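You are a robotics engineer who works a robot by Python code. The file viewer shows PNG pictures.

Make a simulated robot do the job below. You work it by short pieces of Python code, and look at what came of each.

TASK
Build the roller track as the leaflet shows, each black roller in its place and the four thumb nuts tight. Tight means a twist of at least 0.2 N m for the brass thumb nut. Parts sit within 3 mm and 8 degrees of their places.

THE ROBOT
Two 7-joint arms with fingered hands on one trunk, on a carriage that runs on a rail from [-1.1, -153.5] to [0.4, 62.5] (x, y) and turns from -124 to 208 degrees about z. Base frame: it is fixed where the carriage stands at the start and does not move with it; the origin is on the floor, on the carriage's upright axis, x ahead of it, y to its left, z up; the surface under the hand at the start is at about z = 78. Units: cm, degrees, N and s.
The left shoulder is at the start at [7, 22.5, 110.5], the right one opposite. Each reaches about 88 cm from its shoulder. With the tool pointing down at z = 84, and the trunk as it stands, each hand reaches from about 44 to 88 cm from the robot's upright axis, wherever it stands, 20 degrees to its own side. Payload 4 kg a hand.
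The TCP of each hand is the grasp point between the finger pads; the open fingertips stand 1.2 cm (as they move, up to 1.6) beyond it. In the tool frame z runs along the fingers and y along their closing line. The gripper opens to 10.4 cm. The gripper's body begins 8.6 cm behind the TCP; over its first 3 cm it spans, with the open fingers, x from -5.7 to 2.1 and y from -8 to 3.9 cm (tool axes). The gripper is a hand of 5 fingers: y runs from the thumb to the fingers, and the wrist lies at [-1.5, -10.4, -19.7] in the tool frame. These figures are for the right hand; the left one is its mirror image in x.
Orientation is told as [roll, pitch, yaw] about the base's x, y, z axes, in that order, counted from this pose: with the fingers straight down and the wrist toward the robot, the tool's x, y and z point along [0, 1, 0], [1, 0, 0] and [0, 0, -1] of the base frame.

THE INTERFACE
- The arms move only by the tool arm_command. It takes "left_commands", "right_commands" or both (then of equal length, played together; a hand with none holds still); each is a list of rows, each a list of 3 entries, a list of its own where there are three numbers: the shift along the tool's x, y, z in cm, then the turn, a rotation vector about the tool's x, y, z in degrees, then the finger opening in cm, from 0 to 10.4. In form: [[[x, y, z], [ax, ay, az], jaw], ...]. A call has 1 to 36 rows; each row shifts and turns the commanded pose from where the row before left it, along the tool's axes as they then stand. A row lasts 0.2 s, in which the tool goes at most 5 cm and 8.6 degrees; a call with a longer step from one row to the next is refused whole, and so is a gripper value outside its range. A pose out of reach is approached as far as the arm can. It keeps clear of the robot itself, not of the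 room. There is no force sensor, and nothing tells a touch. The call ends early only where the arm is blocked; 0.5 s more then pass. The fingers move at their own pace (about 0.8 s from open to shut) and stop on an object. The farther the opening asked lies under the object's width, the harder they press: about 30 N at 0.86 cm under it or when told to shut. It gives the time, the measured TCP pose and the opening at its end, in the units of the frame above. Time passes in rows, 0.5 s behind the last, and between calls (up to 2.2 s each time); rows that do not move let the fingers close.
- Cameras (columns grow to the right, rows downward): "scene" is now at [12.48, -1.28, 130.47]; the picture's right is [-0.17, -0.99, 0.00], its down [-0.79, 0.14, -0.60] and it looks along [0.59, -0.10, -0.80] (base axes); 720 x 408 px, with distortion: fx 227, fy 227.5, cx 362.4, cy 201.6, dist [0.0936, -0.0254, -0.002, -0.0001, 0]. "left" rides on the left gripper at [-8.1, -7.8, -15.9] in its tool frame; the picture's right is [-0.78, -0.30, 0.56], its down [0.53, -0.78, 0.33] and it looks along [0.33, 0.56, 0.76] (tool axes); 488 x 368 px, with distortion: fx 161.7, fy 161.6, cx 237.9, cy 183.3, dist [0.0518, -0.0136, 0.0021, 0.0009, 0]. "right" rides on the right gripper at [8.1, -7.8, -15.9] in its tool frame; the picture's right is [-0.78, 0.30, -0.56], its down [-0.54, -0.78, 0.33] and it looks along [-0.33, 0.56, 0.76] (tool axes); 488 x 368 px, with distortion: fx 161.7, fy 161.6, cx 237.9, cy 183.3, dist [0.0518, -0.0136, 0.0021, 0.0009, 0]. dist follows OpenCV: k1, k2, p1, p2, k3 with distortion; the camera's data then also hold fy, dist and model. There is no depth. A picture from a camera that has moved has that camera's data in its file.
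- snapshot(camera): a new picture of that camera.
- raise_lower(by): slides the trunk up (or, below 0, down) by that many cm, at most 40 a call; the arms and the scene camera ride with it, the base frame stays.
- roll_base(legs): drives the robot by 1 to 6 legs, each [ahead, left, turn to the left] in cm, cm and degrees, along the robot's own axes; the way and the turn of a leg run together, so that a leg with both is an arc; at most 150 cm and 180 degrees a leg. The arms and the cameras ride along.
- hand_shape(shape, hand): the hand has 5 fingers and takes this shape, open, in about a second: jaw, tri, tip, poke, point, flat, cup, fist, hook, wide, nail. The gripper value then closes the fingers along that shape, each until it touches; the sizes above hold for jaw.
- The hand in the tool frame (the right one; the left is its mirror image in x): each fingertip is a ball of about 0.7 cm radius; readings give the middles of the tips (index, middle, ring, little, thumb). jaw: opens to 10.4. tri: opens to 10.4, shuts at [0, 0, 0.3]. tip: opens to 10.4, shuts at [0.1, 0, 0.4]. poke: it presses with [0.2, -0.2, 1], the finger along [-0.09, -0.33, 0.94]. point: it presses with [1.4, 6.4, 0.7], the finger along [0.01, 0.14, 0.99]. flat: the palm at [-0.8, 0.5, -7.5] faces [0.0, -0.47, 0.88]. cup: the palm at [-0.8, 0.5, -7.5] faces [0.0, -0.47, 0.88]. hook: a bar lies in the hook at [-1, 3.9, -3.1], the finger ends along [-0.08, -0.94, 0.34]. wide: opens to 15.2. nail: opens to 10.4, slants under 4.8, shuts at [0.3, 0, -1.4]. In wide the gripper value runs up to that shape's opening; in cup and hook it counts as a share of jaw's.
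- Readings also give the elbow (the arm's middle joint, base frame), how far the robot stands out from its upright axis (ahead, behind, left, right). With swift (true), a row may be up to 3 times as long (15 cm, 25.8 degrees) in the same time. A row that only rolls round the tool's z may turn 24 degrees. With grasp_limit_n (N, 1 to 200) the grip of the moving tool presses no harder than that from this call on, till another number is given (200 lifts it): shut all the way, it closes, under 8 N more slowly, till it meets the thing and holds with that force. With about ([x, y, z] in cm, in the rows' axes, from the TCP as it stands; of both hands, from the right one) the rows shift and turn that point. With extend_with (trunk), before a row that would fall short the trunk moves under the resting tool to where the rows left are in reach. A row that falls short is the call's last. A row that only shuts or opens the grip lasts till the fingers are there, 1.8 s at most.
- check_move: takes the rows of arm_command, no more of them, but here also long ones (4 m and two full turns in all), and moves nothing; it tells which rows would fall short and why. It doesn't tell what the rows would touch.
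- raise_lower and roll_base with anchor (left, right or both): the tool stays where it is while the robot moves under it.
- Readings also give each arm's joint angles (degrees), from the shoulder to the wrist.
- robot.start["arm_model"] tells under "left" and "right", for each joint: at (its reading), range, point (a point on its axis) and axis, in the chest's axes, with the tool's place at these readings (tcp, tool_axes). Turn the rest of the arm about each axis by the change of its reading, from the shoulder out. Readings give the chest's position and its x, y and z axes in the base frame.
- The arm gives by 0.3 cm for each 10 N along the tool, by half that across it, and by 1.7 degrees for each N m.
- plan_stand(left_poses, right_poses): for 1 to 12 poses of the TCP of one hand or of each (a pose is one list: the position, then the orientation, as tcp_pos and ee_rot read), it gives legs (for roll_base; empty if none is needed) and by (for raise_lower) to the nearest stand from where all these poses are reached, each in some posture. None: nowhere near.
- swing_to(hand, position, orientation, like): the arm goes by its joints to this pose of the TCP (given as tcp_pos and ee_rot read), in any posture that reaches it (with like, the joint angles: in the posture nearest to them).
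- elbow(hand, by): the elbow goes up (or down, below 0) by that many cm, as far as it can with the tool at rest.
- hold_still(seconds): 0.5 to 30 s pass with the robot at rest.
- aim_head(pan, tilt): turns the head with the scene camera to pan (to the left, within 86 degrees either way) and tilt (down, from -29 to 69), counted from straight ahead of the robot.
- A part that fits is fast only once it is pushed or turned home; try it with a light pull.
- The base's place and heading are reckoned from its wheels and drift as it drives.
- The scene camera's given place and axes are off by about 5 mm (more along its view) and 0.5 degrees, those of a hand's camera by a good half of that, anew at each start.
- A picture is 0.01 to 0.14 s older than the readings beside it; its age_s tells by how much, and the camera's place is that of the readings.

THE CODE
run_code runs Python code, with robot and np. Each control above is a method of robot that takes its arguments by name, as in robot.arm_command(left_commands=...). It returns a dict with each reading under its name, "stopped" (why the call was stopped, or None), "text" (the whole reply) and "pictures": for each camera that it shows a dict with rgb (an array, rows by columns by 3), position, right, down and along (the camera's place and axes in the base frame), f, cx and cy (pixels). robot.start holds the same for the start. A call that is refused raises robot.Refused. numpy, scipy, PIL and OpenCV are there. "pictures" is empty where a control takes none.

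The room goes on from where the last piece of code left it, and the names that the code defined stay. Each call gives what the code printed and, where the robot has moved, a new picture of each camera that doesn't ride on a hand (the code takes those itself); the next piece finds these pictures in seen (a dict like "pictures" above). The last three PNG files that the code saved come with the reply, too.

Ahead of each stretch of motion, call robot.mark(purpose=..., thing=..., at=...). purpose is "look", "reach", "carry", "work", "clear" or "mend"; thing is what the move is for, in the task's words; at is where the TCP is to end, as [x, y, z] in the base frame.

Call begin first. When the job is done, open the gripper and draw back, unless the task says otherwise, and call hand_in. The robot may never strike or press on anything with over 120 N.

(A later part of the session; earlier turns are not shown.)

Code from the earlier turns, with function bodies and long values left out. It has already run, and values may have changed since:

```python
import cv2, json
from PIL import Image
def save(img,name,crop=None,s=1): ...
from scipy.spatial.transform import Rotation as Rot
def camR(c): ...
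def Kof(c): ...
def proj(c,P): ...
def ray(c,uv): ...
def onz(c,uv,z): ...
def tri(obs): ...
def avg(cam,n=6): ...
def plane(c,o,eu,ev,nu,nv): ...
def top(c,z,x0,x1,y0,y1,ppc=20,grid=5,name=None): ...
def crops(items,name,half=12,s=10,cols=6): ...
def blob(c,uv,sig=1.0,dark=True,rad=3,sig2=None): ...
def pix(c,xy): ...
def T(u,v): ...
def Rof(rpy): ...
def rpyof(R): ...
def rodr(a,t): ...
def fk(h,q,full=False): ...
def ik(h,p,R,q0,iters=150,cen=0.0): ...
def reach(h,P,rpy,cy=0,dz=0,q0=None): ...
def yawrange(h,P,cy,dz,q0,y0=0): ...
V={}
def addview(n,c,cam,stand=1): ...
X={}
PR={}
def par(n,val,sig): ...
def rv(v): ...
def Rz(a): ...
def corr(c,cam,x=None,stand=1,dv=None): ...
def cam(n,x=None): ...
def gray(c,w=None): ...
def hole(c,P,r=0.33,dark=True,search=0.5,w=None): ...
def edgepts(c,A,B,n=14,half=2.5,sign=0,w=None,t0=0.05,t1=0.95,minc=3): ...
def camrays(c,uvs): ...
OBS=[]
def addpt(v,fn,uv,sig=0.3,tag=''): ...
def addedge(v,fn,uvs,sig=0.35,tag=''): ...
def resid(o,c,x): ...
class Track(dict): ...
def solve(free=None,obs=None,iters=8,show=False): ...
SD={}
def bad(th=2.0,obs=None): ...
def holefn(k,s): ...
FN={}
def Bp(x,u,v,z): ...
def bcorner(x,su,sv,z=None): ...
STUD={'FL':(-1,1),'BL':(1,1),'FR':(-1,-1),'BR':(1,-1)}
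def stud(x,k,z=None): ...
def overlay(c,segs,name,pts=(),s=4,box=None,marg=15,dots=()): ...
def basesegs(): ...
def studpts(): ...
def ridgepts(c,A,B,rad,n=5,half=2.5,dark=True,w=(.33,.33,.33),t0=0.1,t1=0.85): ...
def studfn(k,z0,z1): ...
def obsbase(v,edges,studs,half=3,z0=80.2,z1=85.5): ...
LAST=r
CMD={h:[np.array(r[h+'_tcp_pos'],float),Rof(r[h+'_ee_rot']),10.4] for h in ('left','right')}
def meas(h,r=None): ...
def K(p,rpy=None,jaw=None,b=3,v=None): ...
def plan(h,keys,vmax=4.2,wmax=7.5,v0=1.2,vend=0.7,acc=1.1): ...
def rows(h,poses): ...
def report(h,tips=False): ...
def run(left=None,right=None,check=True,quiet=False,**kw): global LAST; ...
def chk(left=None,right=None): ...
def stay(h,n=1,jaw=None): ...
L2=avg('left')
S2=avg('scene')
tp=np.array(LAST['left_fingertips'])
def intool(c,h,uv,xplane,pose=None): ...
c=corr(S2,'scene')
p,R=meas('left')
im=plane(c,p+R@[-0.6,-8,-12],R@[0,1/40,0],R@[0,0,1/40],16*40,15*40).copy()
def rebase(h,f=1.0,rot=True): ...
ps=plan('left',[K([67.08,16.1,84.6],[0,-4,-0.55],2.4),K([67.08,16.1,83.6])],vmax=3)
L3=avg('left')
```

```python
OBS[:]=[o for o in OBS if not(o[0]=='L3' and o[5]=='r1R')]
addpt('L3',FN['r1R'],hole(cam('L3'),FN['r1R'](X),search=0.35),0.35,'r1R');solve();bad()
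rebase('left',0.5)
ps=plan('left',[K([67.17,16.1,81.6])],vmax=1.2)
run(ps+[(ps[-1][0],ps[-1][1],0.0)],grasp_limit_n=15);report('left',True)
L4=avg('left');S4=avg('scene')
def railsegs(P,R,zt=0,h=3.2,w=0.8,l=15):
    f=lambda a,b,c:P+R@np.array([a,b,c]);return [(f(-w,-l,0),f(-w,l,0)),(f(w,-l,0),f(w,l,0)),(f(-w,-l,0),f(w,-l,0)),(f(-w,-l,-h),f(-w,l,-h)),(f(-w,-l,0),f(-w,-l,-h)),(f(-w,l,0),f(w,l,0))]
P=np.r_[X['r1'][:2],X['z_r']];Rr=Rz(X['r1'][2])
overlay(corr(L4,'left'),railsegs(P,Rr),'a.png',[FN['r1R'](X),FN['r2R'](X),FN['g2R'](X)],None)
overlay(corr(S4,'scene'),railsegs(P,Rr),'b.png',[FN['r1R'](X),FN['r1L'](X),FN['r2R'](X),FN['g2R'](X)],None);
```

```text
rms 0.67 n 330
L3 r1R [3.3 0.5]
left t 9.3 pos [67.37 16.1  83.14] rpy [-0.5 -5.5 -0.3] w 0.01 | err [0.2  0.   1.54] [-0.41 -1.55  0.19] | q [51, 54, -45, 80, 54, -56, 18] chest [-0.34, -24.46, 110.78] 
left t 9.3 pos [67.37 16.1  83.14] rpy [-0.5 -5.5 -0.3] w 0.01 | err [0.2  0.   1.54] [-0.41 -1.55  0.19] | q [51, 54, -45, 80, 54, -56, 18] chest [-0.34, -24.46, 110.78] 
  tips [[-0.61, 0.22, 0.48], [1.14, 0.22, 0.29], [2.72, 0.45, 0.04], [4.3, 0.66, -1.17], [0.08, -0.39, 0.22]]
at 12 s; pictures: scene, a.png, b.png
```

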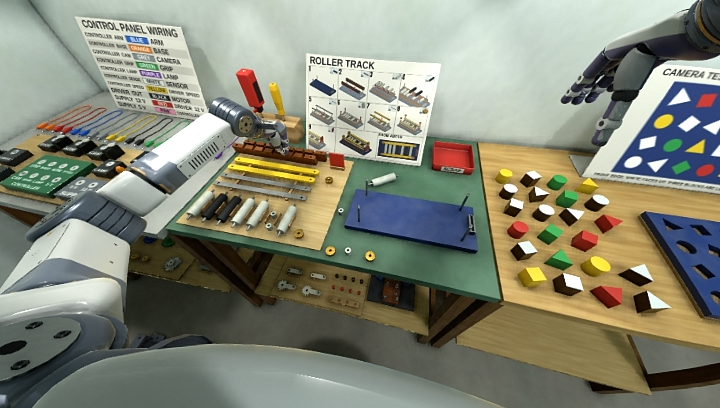

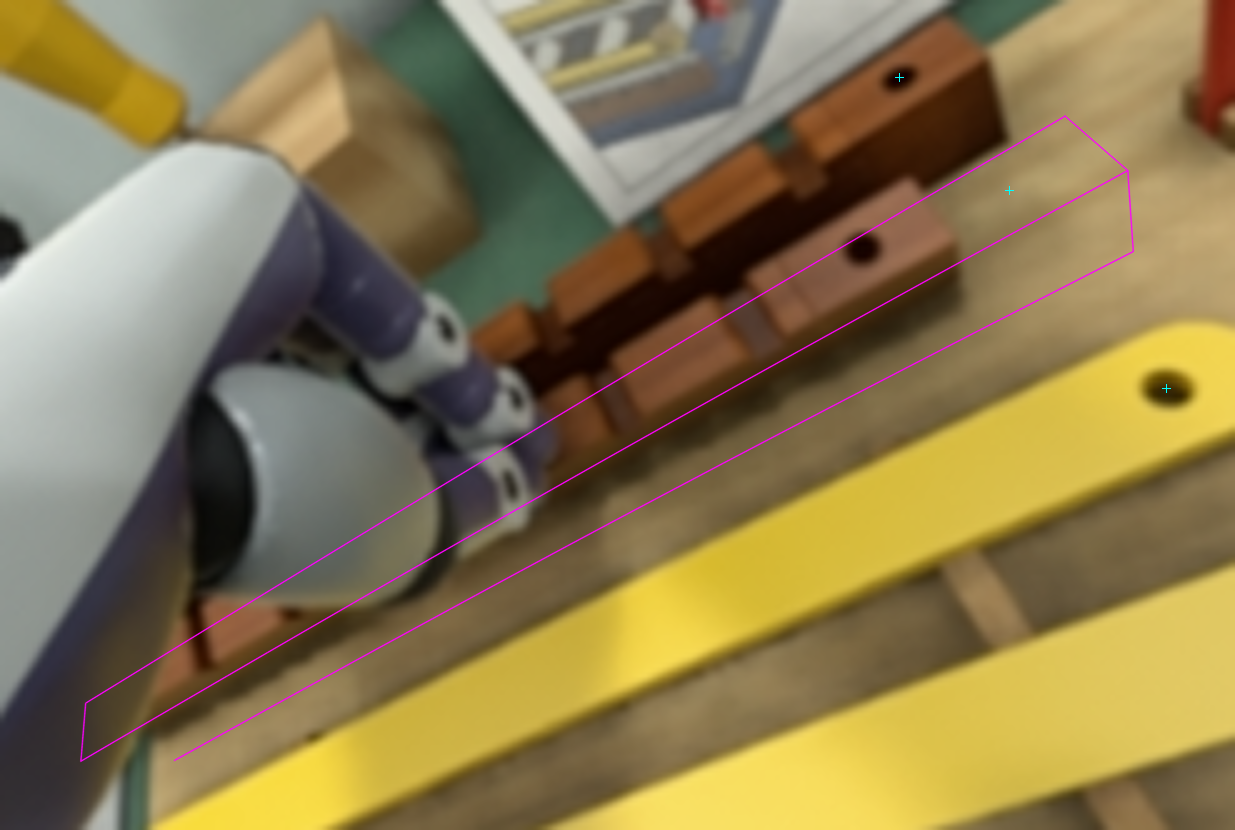

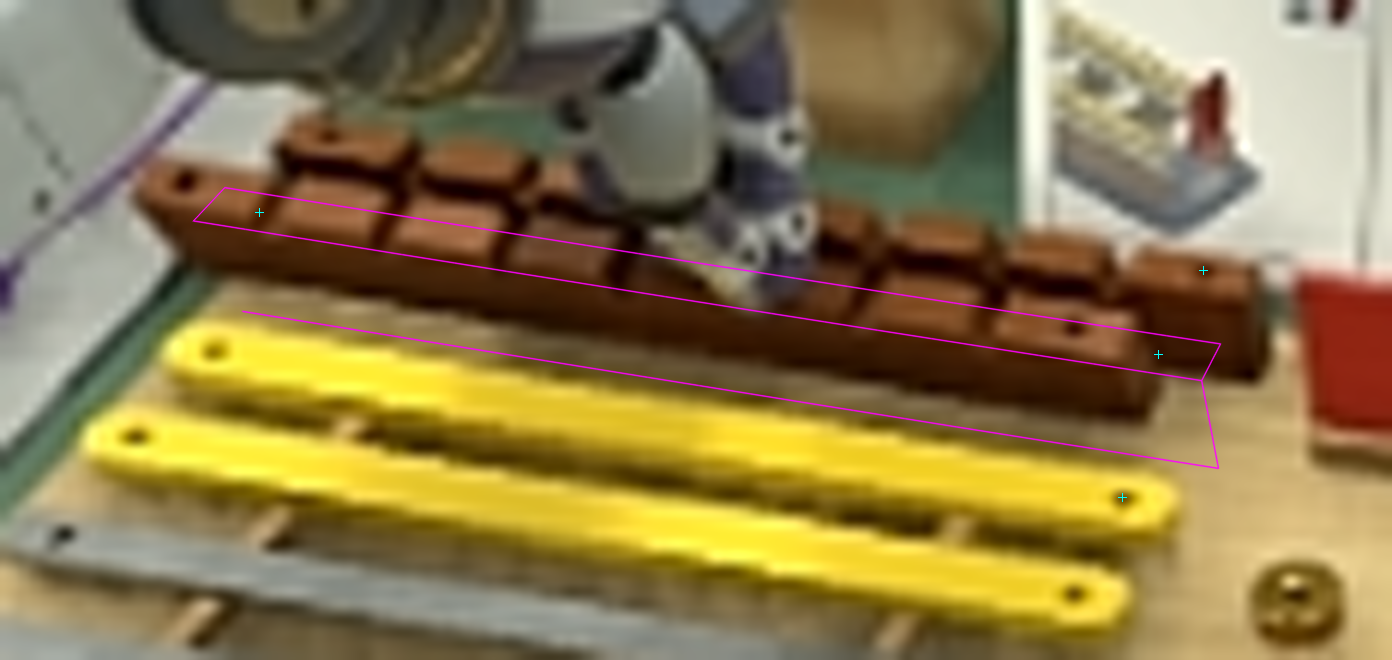

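```python
OBS[:]=[o for o in OBS if not(o[0]=='L3' and o[5]=='r1R')]
robot.mark(purpose='mend',thing='front brown rail, which has shifted',at=[67.5,17.5,85.5])
ps=plan('left',[K([67.17,16.1,84.4],b=0.5),K([67.5,17.5,85.6],None,2.4)],vmax=1.5)
run(ps);report('left',True)
L5=avg('left');S5=avg('scene');solve()
top(corr(L5,'left'),X['z_r'][0],62,75,0,38,36,1,'a.png');
top(cam('L3'),X['z_r'][0],62,75,0,38,36,1,'b.png');
top(corr(S5,'scene'),X['z_r'][0],62,75,0,38,36,1,'c.png');
```

```text
left t 13.3 pos [67.49 17.59 85.6 ] rpy [ 0.  -3.9 -0.5] w 2.24 | err [-0.01  0.09  0.  ] [0.1  0.05 0.03] | q [54, 54, -44, 79, 57, -61, 15] chest [-0.16, -24.28, 110.74] 
left t 13.3 pos [67.49 17.59 85.6 ] rpy [ 0.  -3.9 -0.5] w 2.24 | err [-0.01  0.09  0.  ] [0.1  0.05 0.03] | q [54, 54, -44, 79, 57, -61, 15] chest [-0.16, -24.28, 110.74] 
  tips [[-0.63, 1.89, 0.4], [1.08, 1.8, 0.37], [2.72, 1.9, 0.07], [4.18, 2.04, -1.25], [0.07, -1.95, 0.33]]
rms 0.42 n 328
at 13 s; pictures: scene, a.png, b.png, c.png
```

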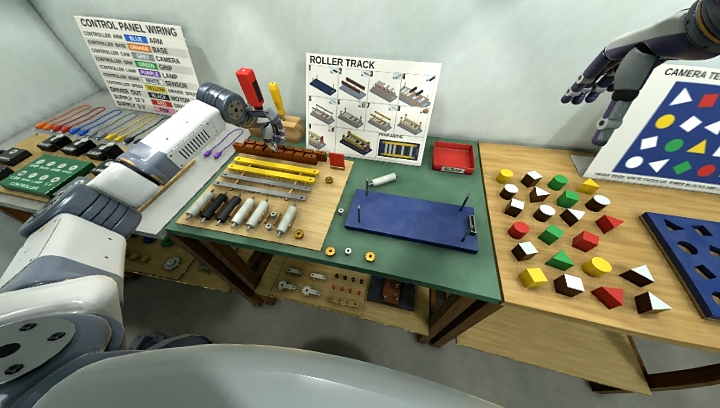

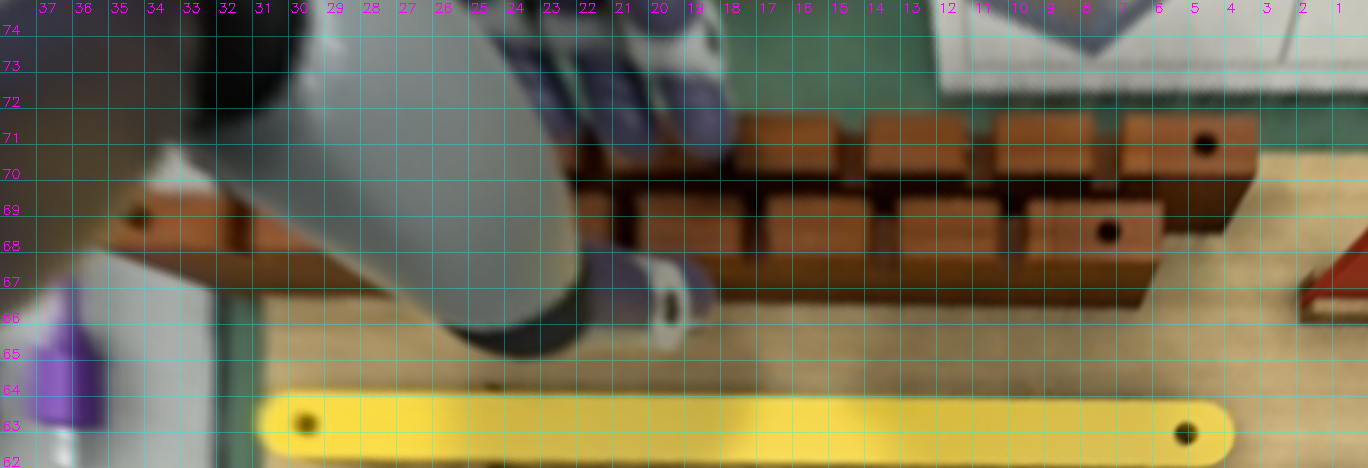

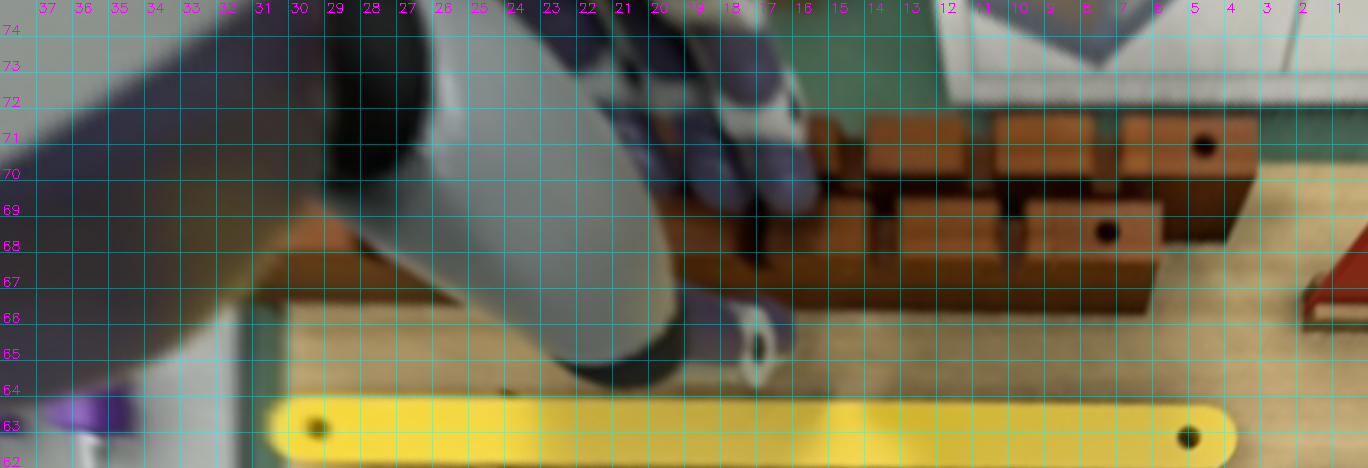

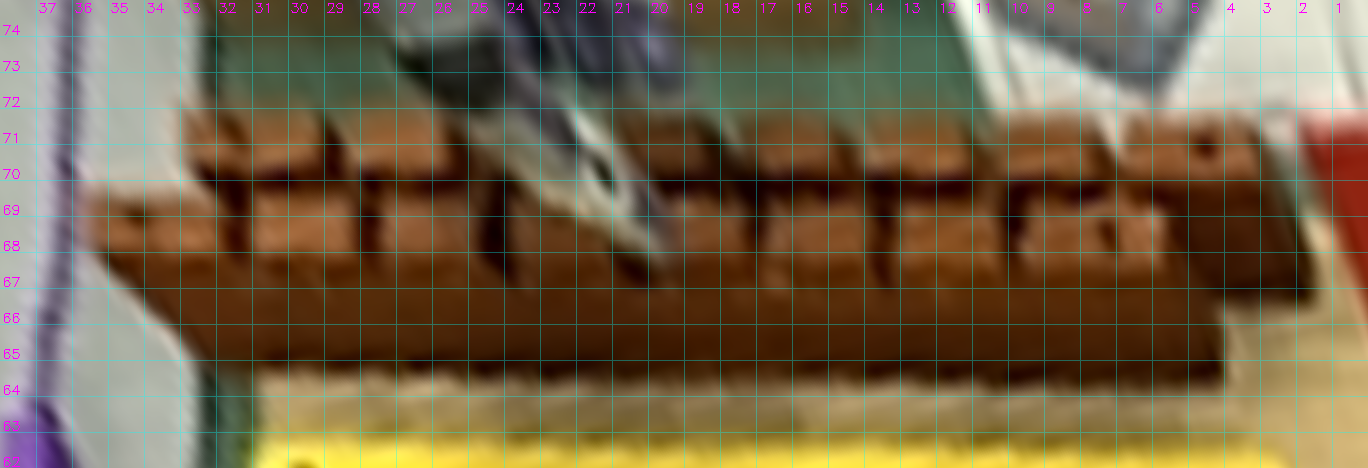

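```python
robot.mark(purpose='mend',thing='front brown rail: draw it clear of the rear rail',at=[68.9,34.5,81.4])
ps=plan('left',[K([68.9,34.5,85.6],[0,0,-0.7],2.6,b=3),K([68.9,34.5,83.7])])
chk(ps);run(ps);report('left',True)
L6=avg('left');S6=avg('scene');addview('L6',L6,'left')
for k in ('r2R','g1R','g2R','g1L','g2L','st2R','st2L'):
    uv=proj(cam('L6'),FN[k](X))
    if 8<uv[0]<480 and 8<uv[1]<360: addpt('L6',FN[k],hole(cam('L6'),FN[k](X),search=0.5),0.35,k)
solve();bad();print(X['z_r'],X['m_left'],X['v_L6'])
top(cam('L6'),X['z_r'][0],62,75,0,38,36,1,'a.png');
top(corr(S6,'scene'),X['z_r'][0],62,75,0,38,36,1,'b.png');
```

```text
7 rows: every row is in reach
left fingertips at the last pose, as now bent (base frame): [[70.8, 33.8, 83.3], [70.8, 35.5, 83.3], [70.9, 37.1, 83.7], [71.1, 38.6, 85.0], [66.9, 34.5, 83.4]]
left t 15.3 pos [68.77 34.71 83.75] rpy [ 0.  -0.1 -0.8] w 2.65 | err [-0.13  0.21  0.05] [-0.  -0.1 -0.1] | q [67, 47, -39, 32, 70, -60, -28] chest [-0.14, -24.28, 110.74] 
left t 15.3 pos [68.77 34.71 83.75] rpy [ 0.  -0.1 -0.8] w 2.65 | err [-0.13  0.21  0.05] [-0.  -0.1 -0.1] | q [67, 47, -39, 32, 70, -60, -28] chest [-0.14, -24.28, 110.74] 
  tips [[-0.57, 2.0, 0.44], [1.12, 2.02, 0.38], [2.71, 1.94, 0.0], [4.35, 2.21, -1.27], [0.0, -2.18, 0.27]]
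rms 0.43 n 334
[82.15] [ 0.01 -0.02  0.34  0.02  0.08 -0.03] [-0.01 -0.01  0.01 -0.    0.    0.02]
at 15 s; pictures: scene, a.png, b.png
```

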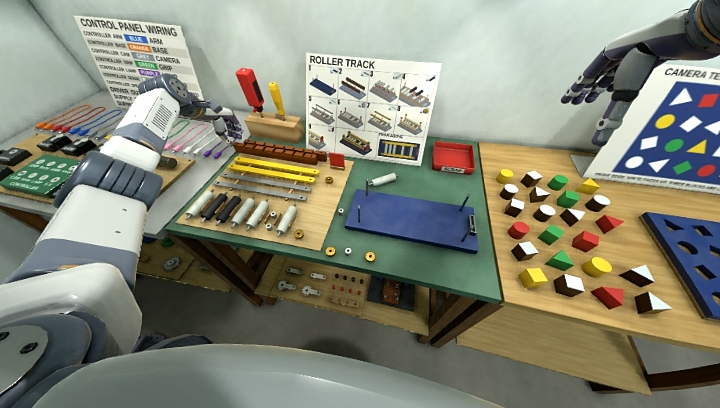

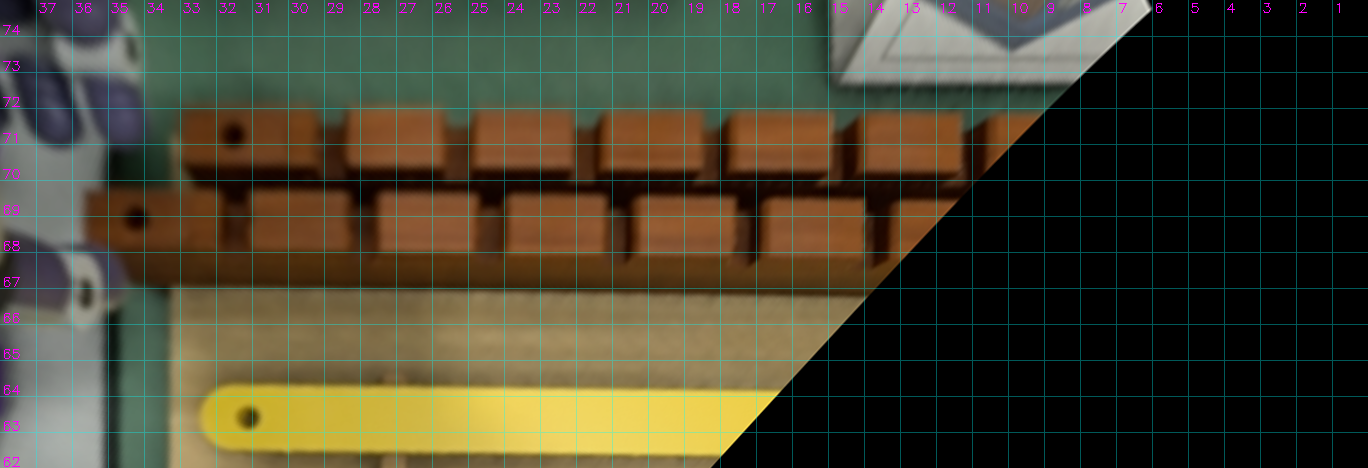

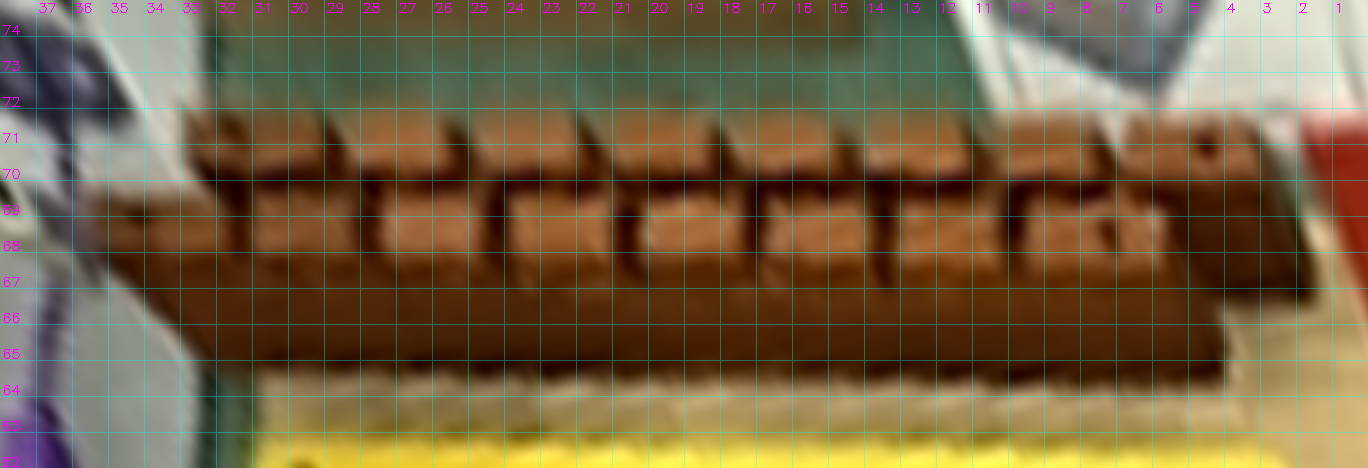

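```python
rebase('left',0.7)
ps=plan('left',[K([68.95,34.45,83.0],b=0.5),K([68.95,34.45,81.4])],vmax=1.2)
run(ps)
if abs(meas('left')[0][2]-81.4)<0.25:
    run(stay('left',1,0.0),grasp_limit_n=25);report('left',True)
L7=avg('left')
top(corr(L7,'left'),X['z_r'][0],62,75,0,38,36,1,'a.png');
```

```text
left t 16.3 pos [68.92 34.33 81.28] rpy [ 0.  -0.1 -0.8] w 2.65 | err [-0.03 -0.12 -0.12] [-0.   -0.03 -0.03] | q [65, 46, -38, 31, 70, -58, -29] chest [-0.15, -24.26, 110.74] 
left t 17.5 pos [68.93 34.3  81.28] rpy [ 0.  -0.1 -0.8] w 1.15 | err [-0.02 -0.15 -0.12] [-0.   -0.03 -0.03] | q [65, 46, -38, 31, 70, -58, -29] chest [-0.15, -24.27, 110.74] 
left t 17.5 pos [68.93 34.3  81.28] rpy [ 0.  -0.1 -0.8] w 1.15 | err [-0.02 -0.15 -0.12] [-0.   -0.03 -0.03] | q [65, 46, -38, 31, 70, -58, -29] chest [-0.15, -24.27, 110.74] 
  tips [[-0.6, 1.16, 0.43], [1.1, 1.23, 0.39], [2.68, 0.67, 0.06], [4.2, 0.93, -1.34], [0.04, -1.33, 0.22]]
at 17 s; pictures: scene, a.png
```

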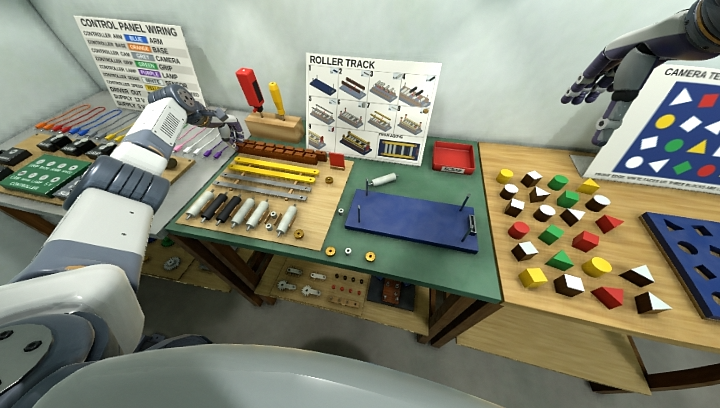

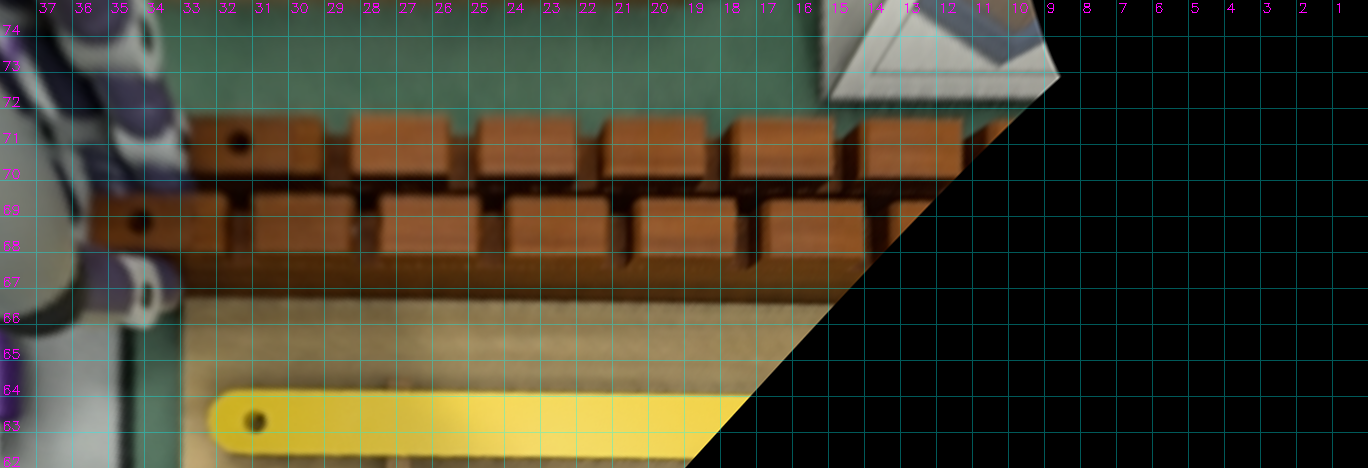

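```python
p0=CMD['left'][0].copy()
ps=plan('left',[K(p0+[-2.3,0,0.03])],vmax=0.6,v0=0.4,vend=0.4)
run(ps)
L8=avg('left',3);S8=avg('scene',3)
top(corr(L8,'left'),X['z_r'][0],62,75,0,38,36,1,'a.png');
top(corr(S8,'scene'),X['z_r'][0],62,75,0,38,36,1,'b.png');
```

```text
left t 18.8 pos [66.76 34.34 81.5 ] rpy [ 0.2 -0.1 -0.8] w 0.92 | err [ 0.11 -0.11  0.07] [ 0.2  -0.03 -0.03] | q [60, 52, -41, 43, 73, -57, -22] chest [-0.11, -24.3, 110.75]
at 19 s; pictures: scene, a.png, b.png
```

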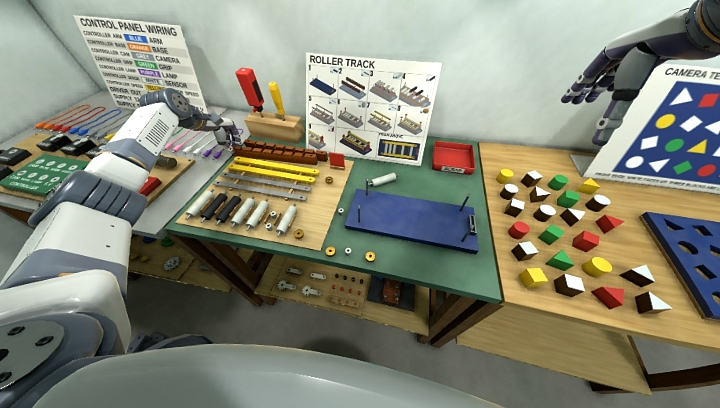

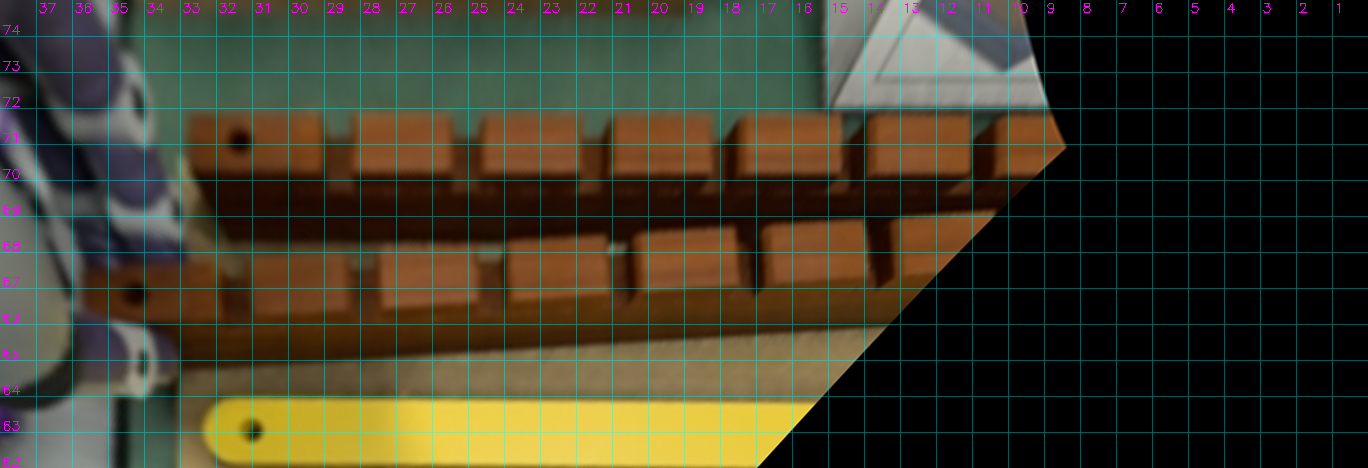

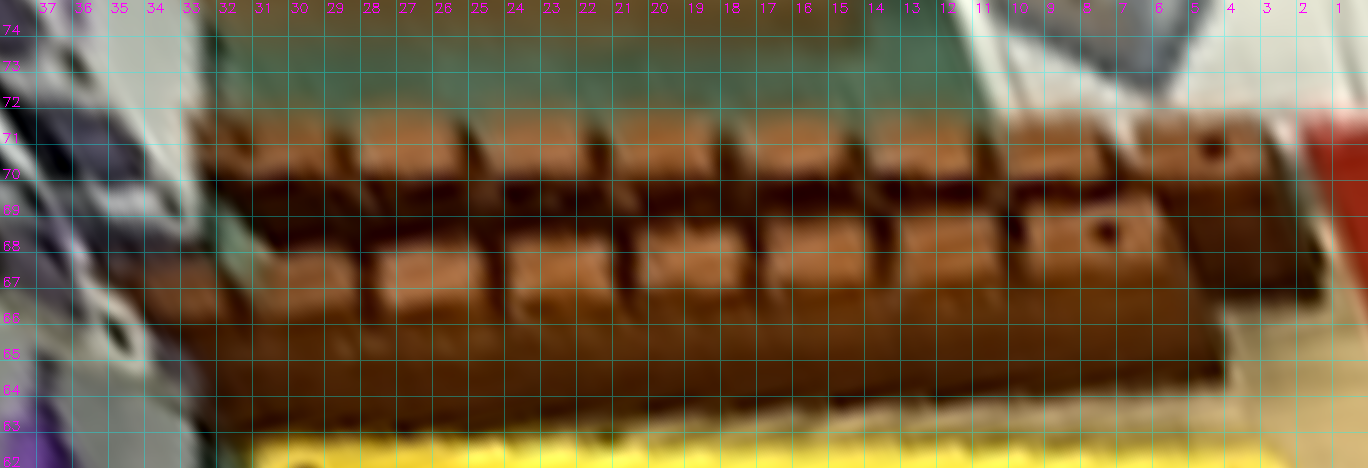

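```python
p0=CMD['left'][0].copy()
ps=plan('left',[K(p0+[-0.4,0,0.0],[0,0,-6.8])],vmax=0.6,wmax=1.6,v0=0.4,vend=0.4)
run(ps);report('left',True)
L8=avg('left',3);S8=avg('scene',3)
top(corr(L8,'left'),X['z_r'][0],62,75,0,38,36,1,'a.png');
top(corr(S8,'scene'),X['z_r'][0],62,75,0,38,36,1,'b.png');
```

```text
left t 20.0 pos [66.37 34.28 81.32] rpy [ 0.1 -0.3 -6.7] w 0.88 | err [ 0.12 -0.17 -0.11] [ 0.06 -0.31  0.1 ] | q [60, 52, -39, 40, 77, -59, -32] chest [-0.13, -24.3, 110.76] 
left t 20.0 pos [66.37 34.28 81.32] rpy [ 0.1 -0.3 -6.7] w 0.88 | err [ 0.12 -0.17 -0.11] [ 0.06 -0.31  0.1 ] | q [60, 52, -39, 40, 77, -59, -32] chest [-0.13, -24.3, 110.76] 
  tips [[-0.78, 1.31, 0.31], [1.06, 1.17, 0.37], [2.64, 0.68, 0.05], [4.23, 0.85, -1.27], [-0.25, -1.16, 0.16]]
at 20 s; pictures: scene, a.png, b.png
```

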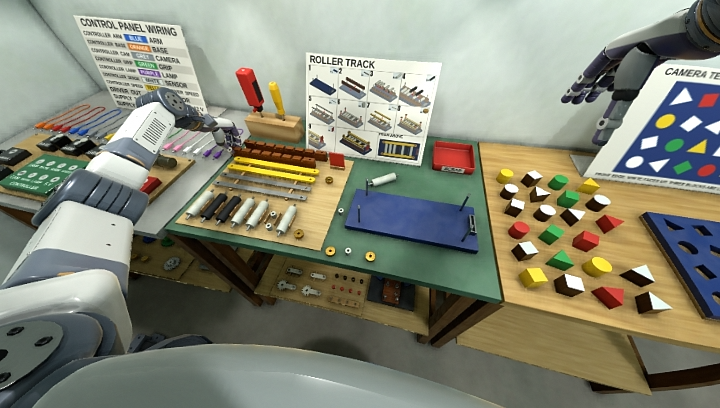

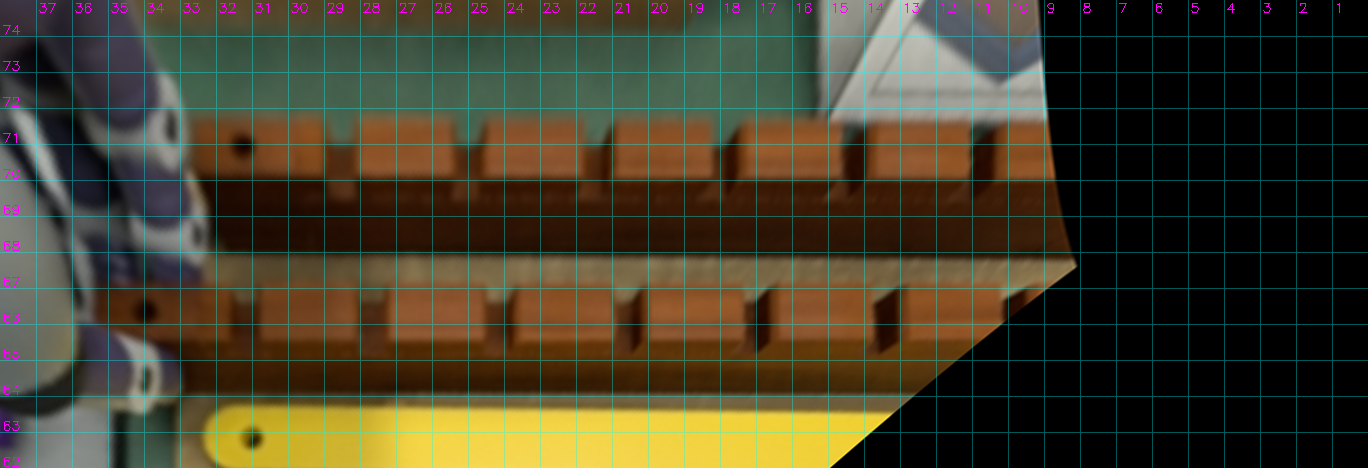

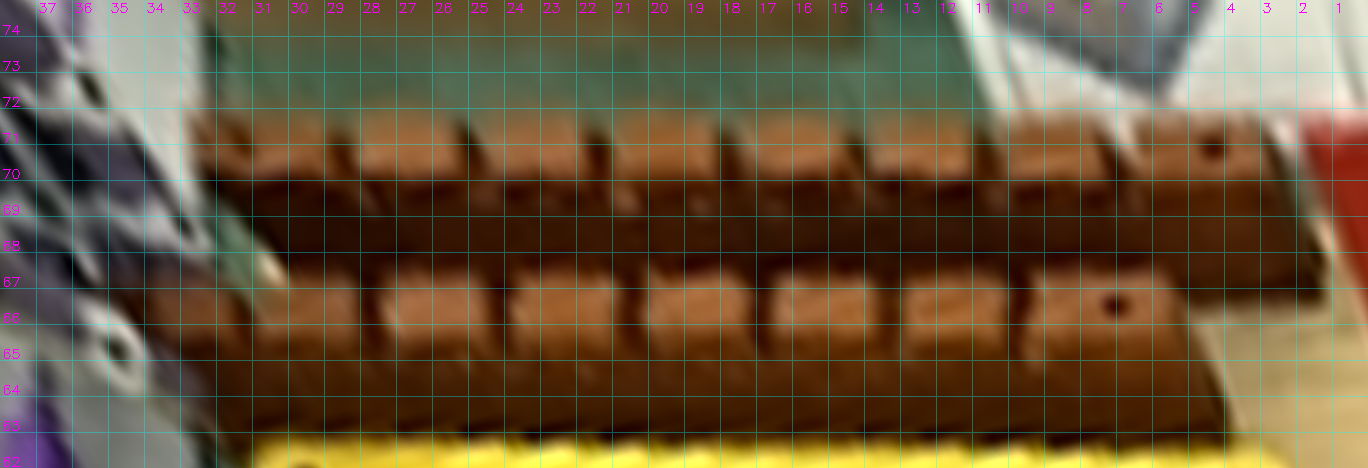

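```python
robot.mark(purpose='reach',thing='front brown rail',at=[66.5,18.7,81.5])
p0=CMD['left'][0].copy()
ps=stay('left',1,2.7);run(ps,quiet=True)
ps=plan('left',[K(p0+[0,0,3.4],b=1.5),K([66.45,18.7,85.0],[0,0,0],b=2),K([66.45,18.7,83.7])])
run(ps);report('left',True)
def longfit(k,views,ends=None,search=0.6,z=None):
    for v in views:
        c=cam(v)
        for e in 'LR':
            if ends and e not in ends[v]: continue
            addpt(v,FN[k+e],hole(c,FN[k+e](X),search=search),0.35,k+e)
def newlong(k,val):
    par(k,val,[2,2,3]);FN[k+'L']=holefn(k,1);FN[k+'R']=holefn(k,-1)
def look(n,camn,nav=4,static=(),search=0.45):
    c=avg(camn,nav);addview(n,c,camn);H,W=c['rgb'].shape[:2]
    for k in static:
        uv=proj(cam(n),FN[k](X))
        if 8<uv[0]<W-8 and 8<uv[1]<H-8: addpt(n,FN[k],hole(cam(n),FN[k](X),search=search),0.35,k)
    return c
L9=look('L9','left',static=('r2R','g1R','g2R','g1L','g2L','st2R','st2L','n1'))
S9=look('S9','scene',static=('r2R','g1R','g2R','g1L','g2L','st2R','st2L','st1L','st1R','sp3','sp4','n3','n4'))
newlong('r3',[66.5,20.55,0]);longfit('r3',['L9','S9'],dict(L9='R',S9='LR'))
solve();bad();print(X['r3'],X['z_r'],X['v_L9'],X['v_S9'])
top(cam('L9'),X['z_r'][0],62,75,0,38,36,1,'a.png');
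```

```text
left t 23.2 pos [66.27 18.35 83.72] rpy [ 0.2 -0.4  0.1] w 2.63 | err [-0.18 -0.35  0.02] [ 0.2 -0.4  0.1] | q [54, 55, -45, 78, 58, -62, 15] chest [-0.1, -24.22, 110.54] 
left t 23.2 pos [66.27 18.35 83.72] rpy [ 0.2 -0.4  0.1] w 2.63 | err [-0.18 -0.35  0.02] [ 0.2 -0.4  0.1] | q [54, 55, -45, 78, 58, -62, 15] chest [-0.1, -24.22, 110.54] 
  tips [[-0.55, 2.11, 0.4], [1.16, 2.07, 0.4], [2.67, 2.07, 0.02], [4.19, 2.21, -1.3], [-0.02, -2.1, 0.28]]
rms 0.52 n 378
L9 r2R [-1.7  0.9]
[66.19 20.54 -1.18] [82.19] [-0.01 -0.05 -0.   -0.04  0.02  0.03] [-0.    0.   -0.   -0.   -0.01  0.01]
at 23 s; pictures: scene, a.png
```

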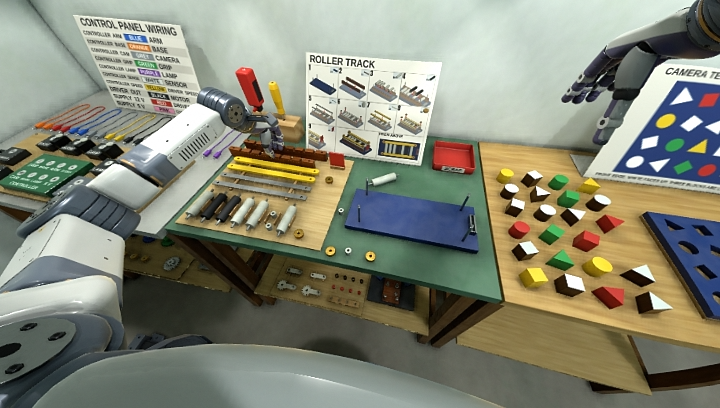

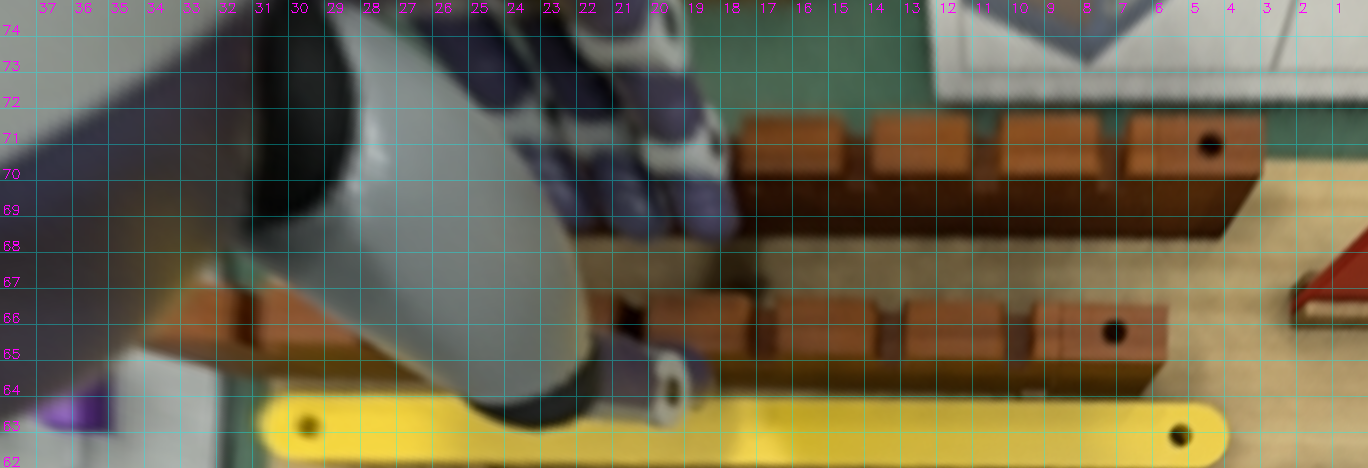

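```python
OBS[:]=[o for o in OBS if not(o[0] in('L9','S9') and o[5]=='r2R')]
newlong('r4',X['r2']+[0,-0.15,0]);longfit('r4',['L9','S9'],dict(L9='R',S9='LR'),0.35)
solve();bad();print(X['r3'],X['r4'])
for v in ('L2','L3','L6','L9'):
    keep=(X['v_'+v].copy(),PR['v_'+v]);PR['v_'+v]=(np.zeros(6),np.array([.5,.5,.5,.1,.1,.1]))
    solve(free=['v_'+v],obs=[o for o in OBS if o[0]==v]);print(v,X['v_'+v],SD['v_'+v]);X['v_'+v],PR['v_'+v]=keep
rebase('left',0.6,False)
ps=plan('left',[K([66.18,18.6,83.1],[0,0,-1.2],b=0.5),K([66.18,18.6,81.5])],vmax=1.2)
run(ps)
if abs(meas('left')[0][2]-81.5)<0.3:
    run(stay('left',1,0.0),grasp_limit_n=20);report('left',True)
L10=look('L10','left',static=('r4R','g1R','g2R','g1L','g2L','st2R'))
top(cam('L10'),X['z_r'][0],62,75,0,38,36,1,'a.png');
```

```text
rms 0.42 n 380
[66.2  20.53 -1.16] [71.13 17.86 -0.59]
rms 0.38 n 18
L2 [-0.03  0.05 -0.01  0.03  0.01  0.02] [0.05 0.05 0.04 0.09 0.1  0.05]
rms 0.37 n 12
L3 [ 0.04  0.02  0.03 -0.04 -0.01 -0.05] [0.03 0.03 0.03 0.08 0.1  0.05]
rms 0.54 n 6
L6 [-0.01  0.01  0.04 -0.   -0.01  0.03] [0.04 0.04 0.09 0.1  0.1  0.1 ]
rms 0.25 n 14
L9 [-0.01 -0.08  0.   -0.01  0.01  0.03] [0.04 0.04 0.03 0.09 0.1  0.05]
left t 24.1 pos [66.18 18.73 81.36] rpy [ 0.2 -0.2 -1.1] w 2.61 | err [ 0.    0.13 -0.14] [ 0.2 -0.2  0.1] | q [52, 54, -45, 76, 59, -60, 12] chest [-0.1, -24.24, 110.54] 
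left t 25.3 pos [66.21 18.71 81.39] rpy [ 0.2 -0.3 -1.3] w 0.96 | err [ 0.03  0.11 -0.11] [ 0.19 -0.3  -0.1 ] | q [52, 54, -45, 76, 59, -60, 12] chest [-0.1, -24.23, 110.54] 
left t 25.3 pos [66.21 18.71 81.39] rpy [ 0.2 -0.3 -1.3] w 0.96 | err [ 0.03  0.11 -0.11] [ 0.19 -0.3  -0.1 ] | q [52, 54, -45, 76, 59, -60, 12] chest [-0.1, -24.23, 110.54] 
  tips [[-0.6, 0.98, 0.47], [1.05, 1.02, 0.38], [2.77, 0.89, 0.28], [4.24, 0.68, -1.16], [0.04, -1.6, 0.28]]
at 25 s; pictures: scene, a.png
```

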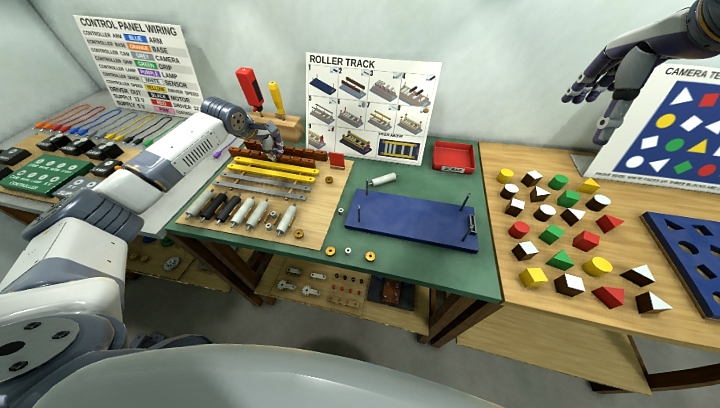

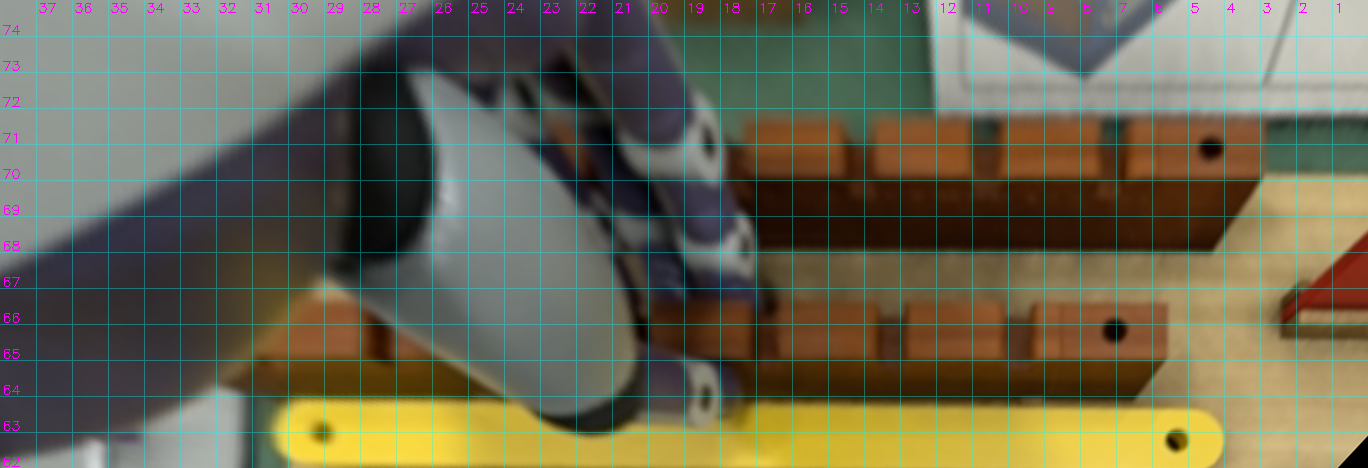

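```python
newlong('r5',[66.0,20.5,-0.8]);longfit('r5',['L10'],dict(L10='R'),0.35)
S10=look('S10','scene',static=('r4R','r4L','g1R','g2R','g1L','st2R','st2L','st1L','st1R','sp3','sp4','n3','n4'));longfit('r5',['S10'],None,0.35)
solve();bad();print(X['r5'],X['z_r'])
def handpose(v,h='left'):
    p,R=V[v]['hand'];dv=X['v_'+v];c0=np.array(V[v]['c']['position'])
    Q=rv(dv[3:]);return c0+dv[:3]+Q@(p-c0),Q@R
V['L10']['hand']=meas('left')
p,R=handpose('L10')
IH=[R.T@(np.r_[X['r5'][:2],X['z_r']]-p),R.T@Rz(X['r5'][2])];print(IH[0])
def hand_for(Pw,Rw,IH_=None):
    t,Q=IH if IH_ is None else IH_;R=Rw@Q.T;return Pw-R@t,R
ph,Rh=hand_for(Bp(X,5,0,87.4+3.2+1.5),Rz(X['base'][2]));print(ph,rpyof(Rh))
robot.mark(purpose='carry',thing='brown rail onto the rear studs',at=[round(ph[0],1),round(ph[1],1),82.4])
p0=CMD['left'][0].copy()
ps=plan('left',[K(p0+[0,0,9.5],b=5,v=2.5),K(ph+[0,6,2.0],Rh,b=6),K(ph)],vmax=3.8,acc=0.8,v0=0.8)
chk(ps);run(ps);report('left',True)
L11=look('L11','left');V['L11']['hand']=meas('left');S11=look('S11','scene');R11=look('R11','right')
def partpose(v,h='left'):
    p,R=handpose(v,h);return p+R@IH[0],R@IH[1]
P,Rr=partpose('L11');hl=[P+Rr@[0,s*13.5,0] for s in (1,-1)]
for v,nm in (('L11','a'),('S11','b'),('R11','c')): overlay(cam(v),railsegs(P,Rr)+basesegs(),nm+'.png',hl+[stud(X,k,87.4) for k in STUD],None)
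```

```text
rms 0.42 n 422
[65.99 20.54 -0.36] [82.14]
[ 1.81 -0.29 -0.68]
[ 56.96 -29.62  91.41] [ 0.23 -0.31 -1.44]
19 rows: every row is in reach
left fingertips at the last pose, as now bent (base frame): [[58.1, -30.2, 90.8], [58.2, -28.5, 90.9], [58.1, -26.8, 91.2], [57.9, -25.3, 92.6], [55.5, -29.6, 91.0]]
left t 29.6 pos [ 57.18 -29.48  91.14] rpy [ 0.2 -0.3 -1.7] w 0.56 | err [ 0.22  0.14 -0.27] [-0.03  0.01 -0.26] | q [71, 8, -67, 95, 35, -99, 68] chest [-0.09, -24.23, 110.54] 
left t 29.6 pos [ 57.18 -29.48  91.14] rpy [ 0.2 -0.3 -1.7] w 0.56 | err [ 0.22  0.14 -0.27] [-0.03  0.01 -0.26] | q [71, 8, -67, 95, 35, -99, 68] chest [-0.09, -24.23, 110.54] 
  tips [[-0.49, 1.04, 0.48], [1.05, 1.02, 0.38], [2.8, 0.78, -0.03], [4.29, 0.54, -1.22], [0.13, -1.61, 0.29]]
at 30 s; pictures: scene, a.png, b.png, c.png
```

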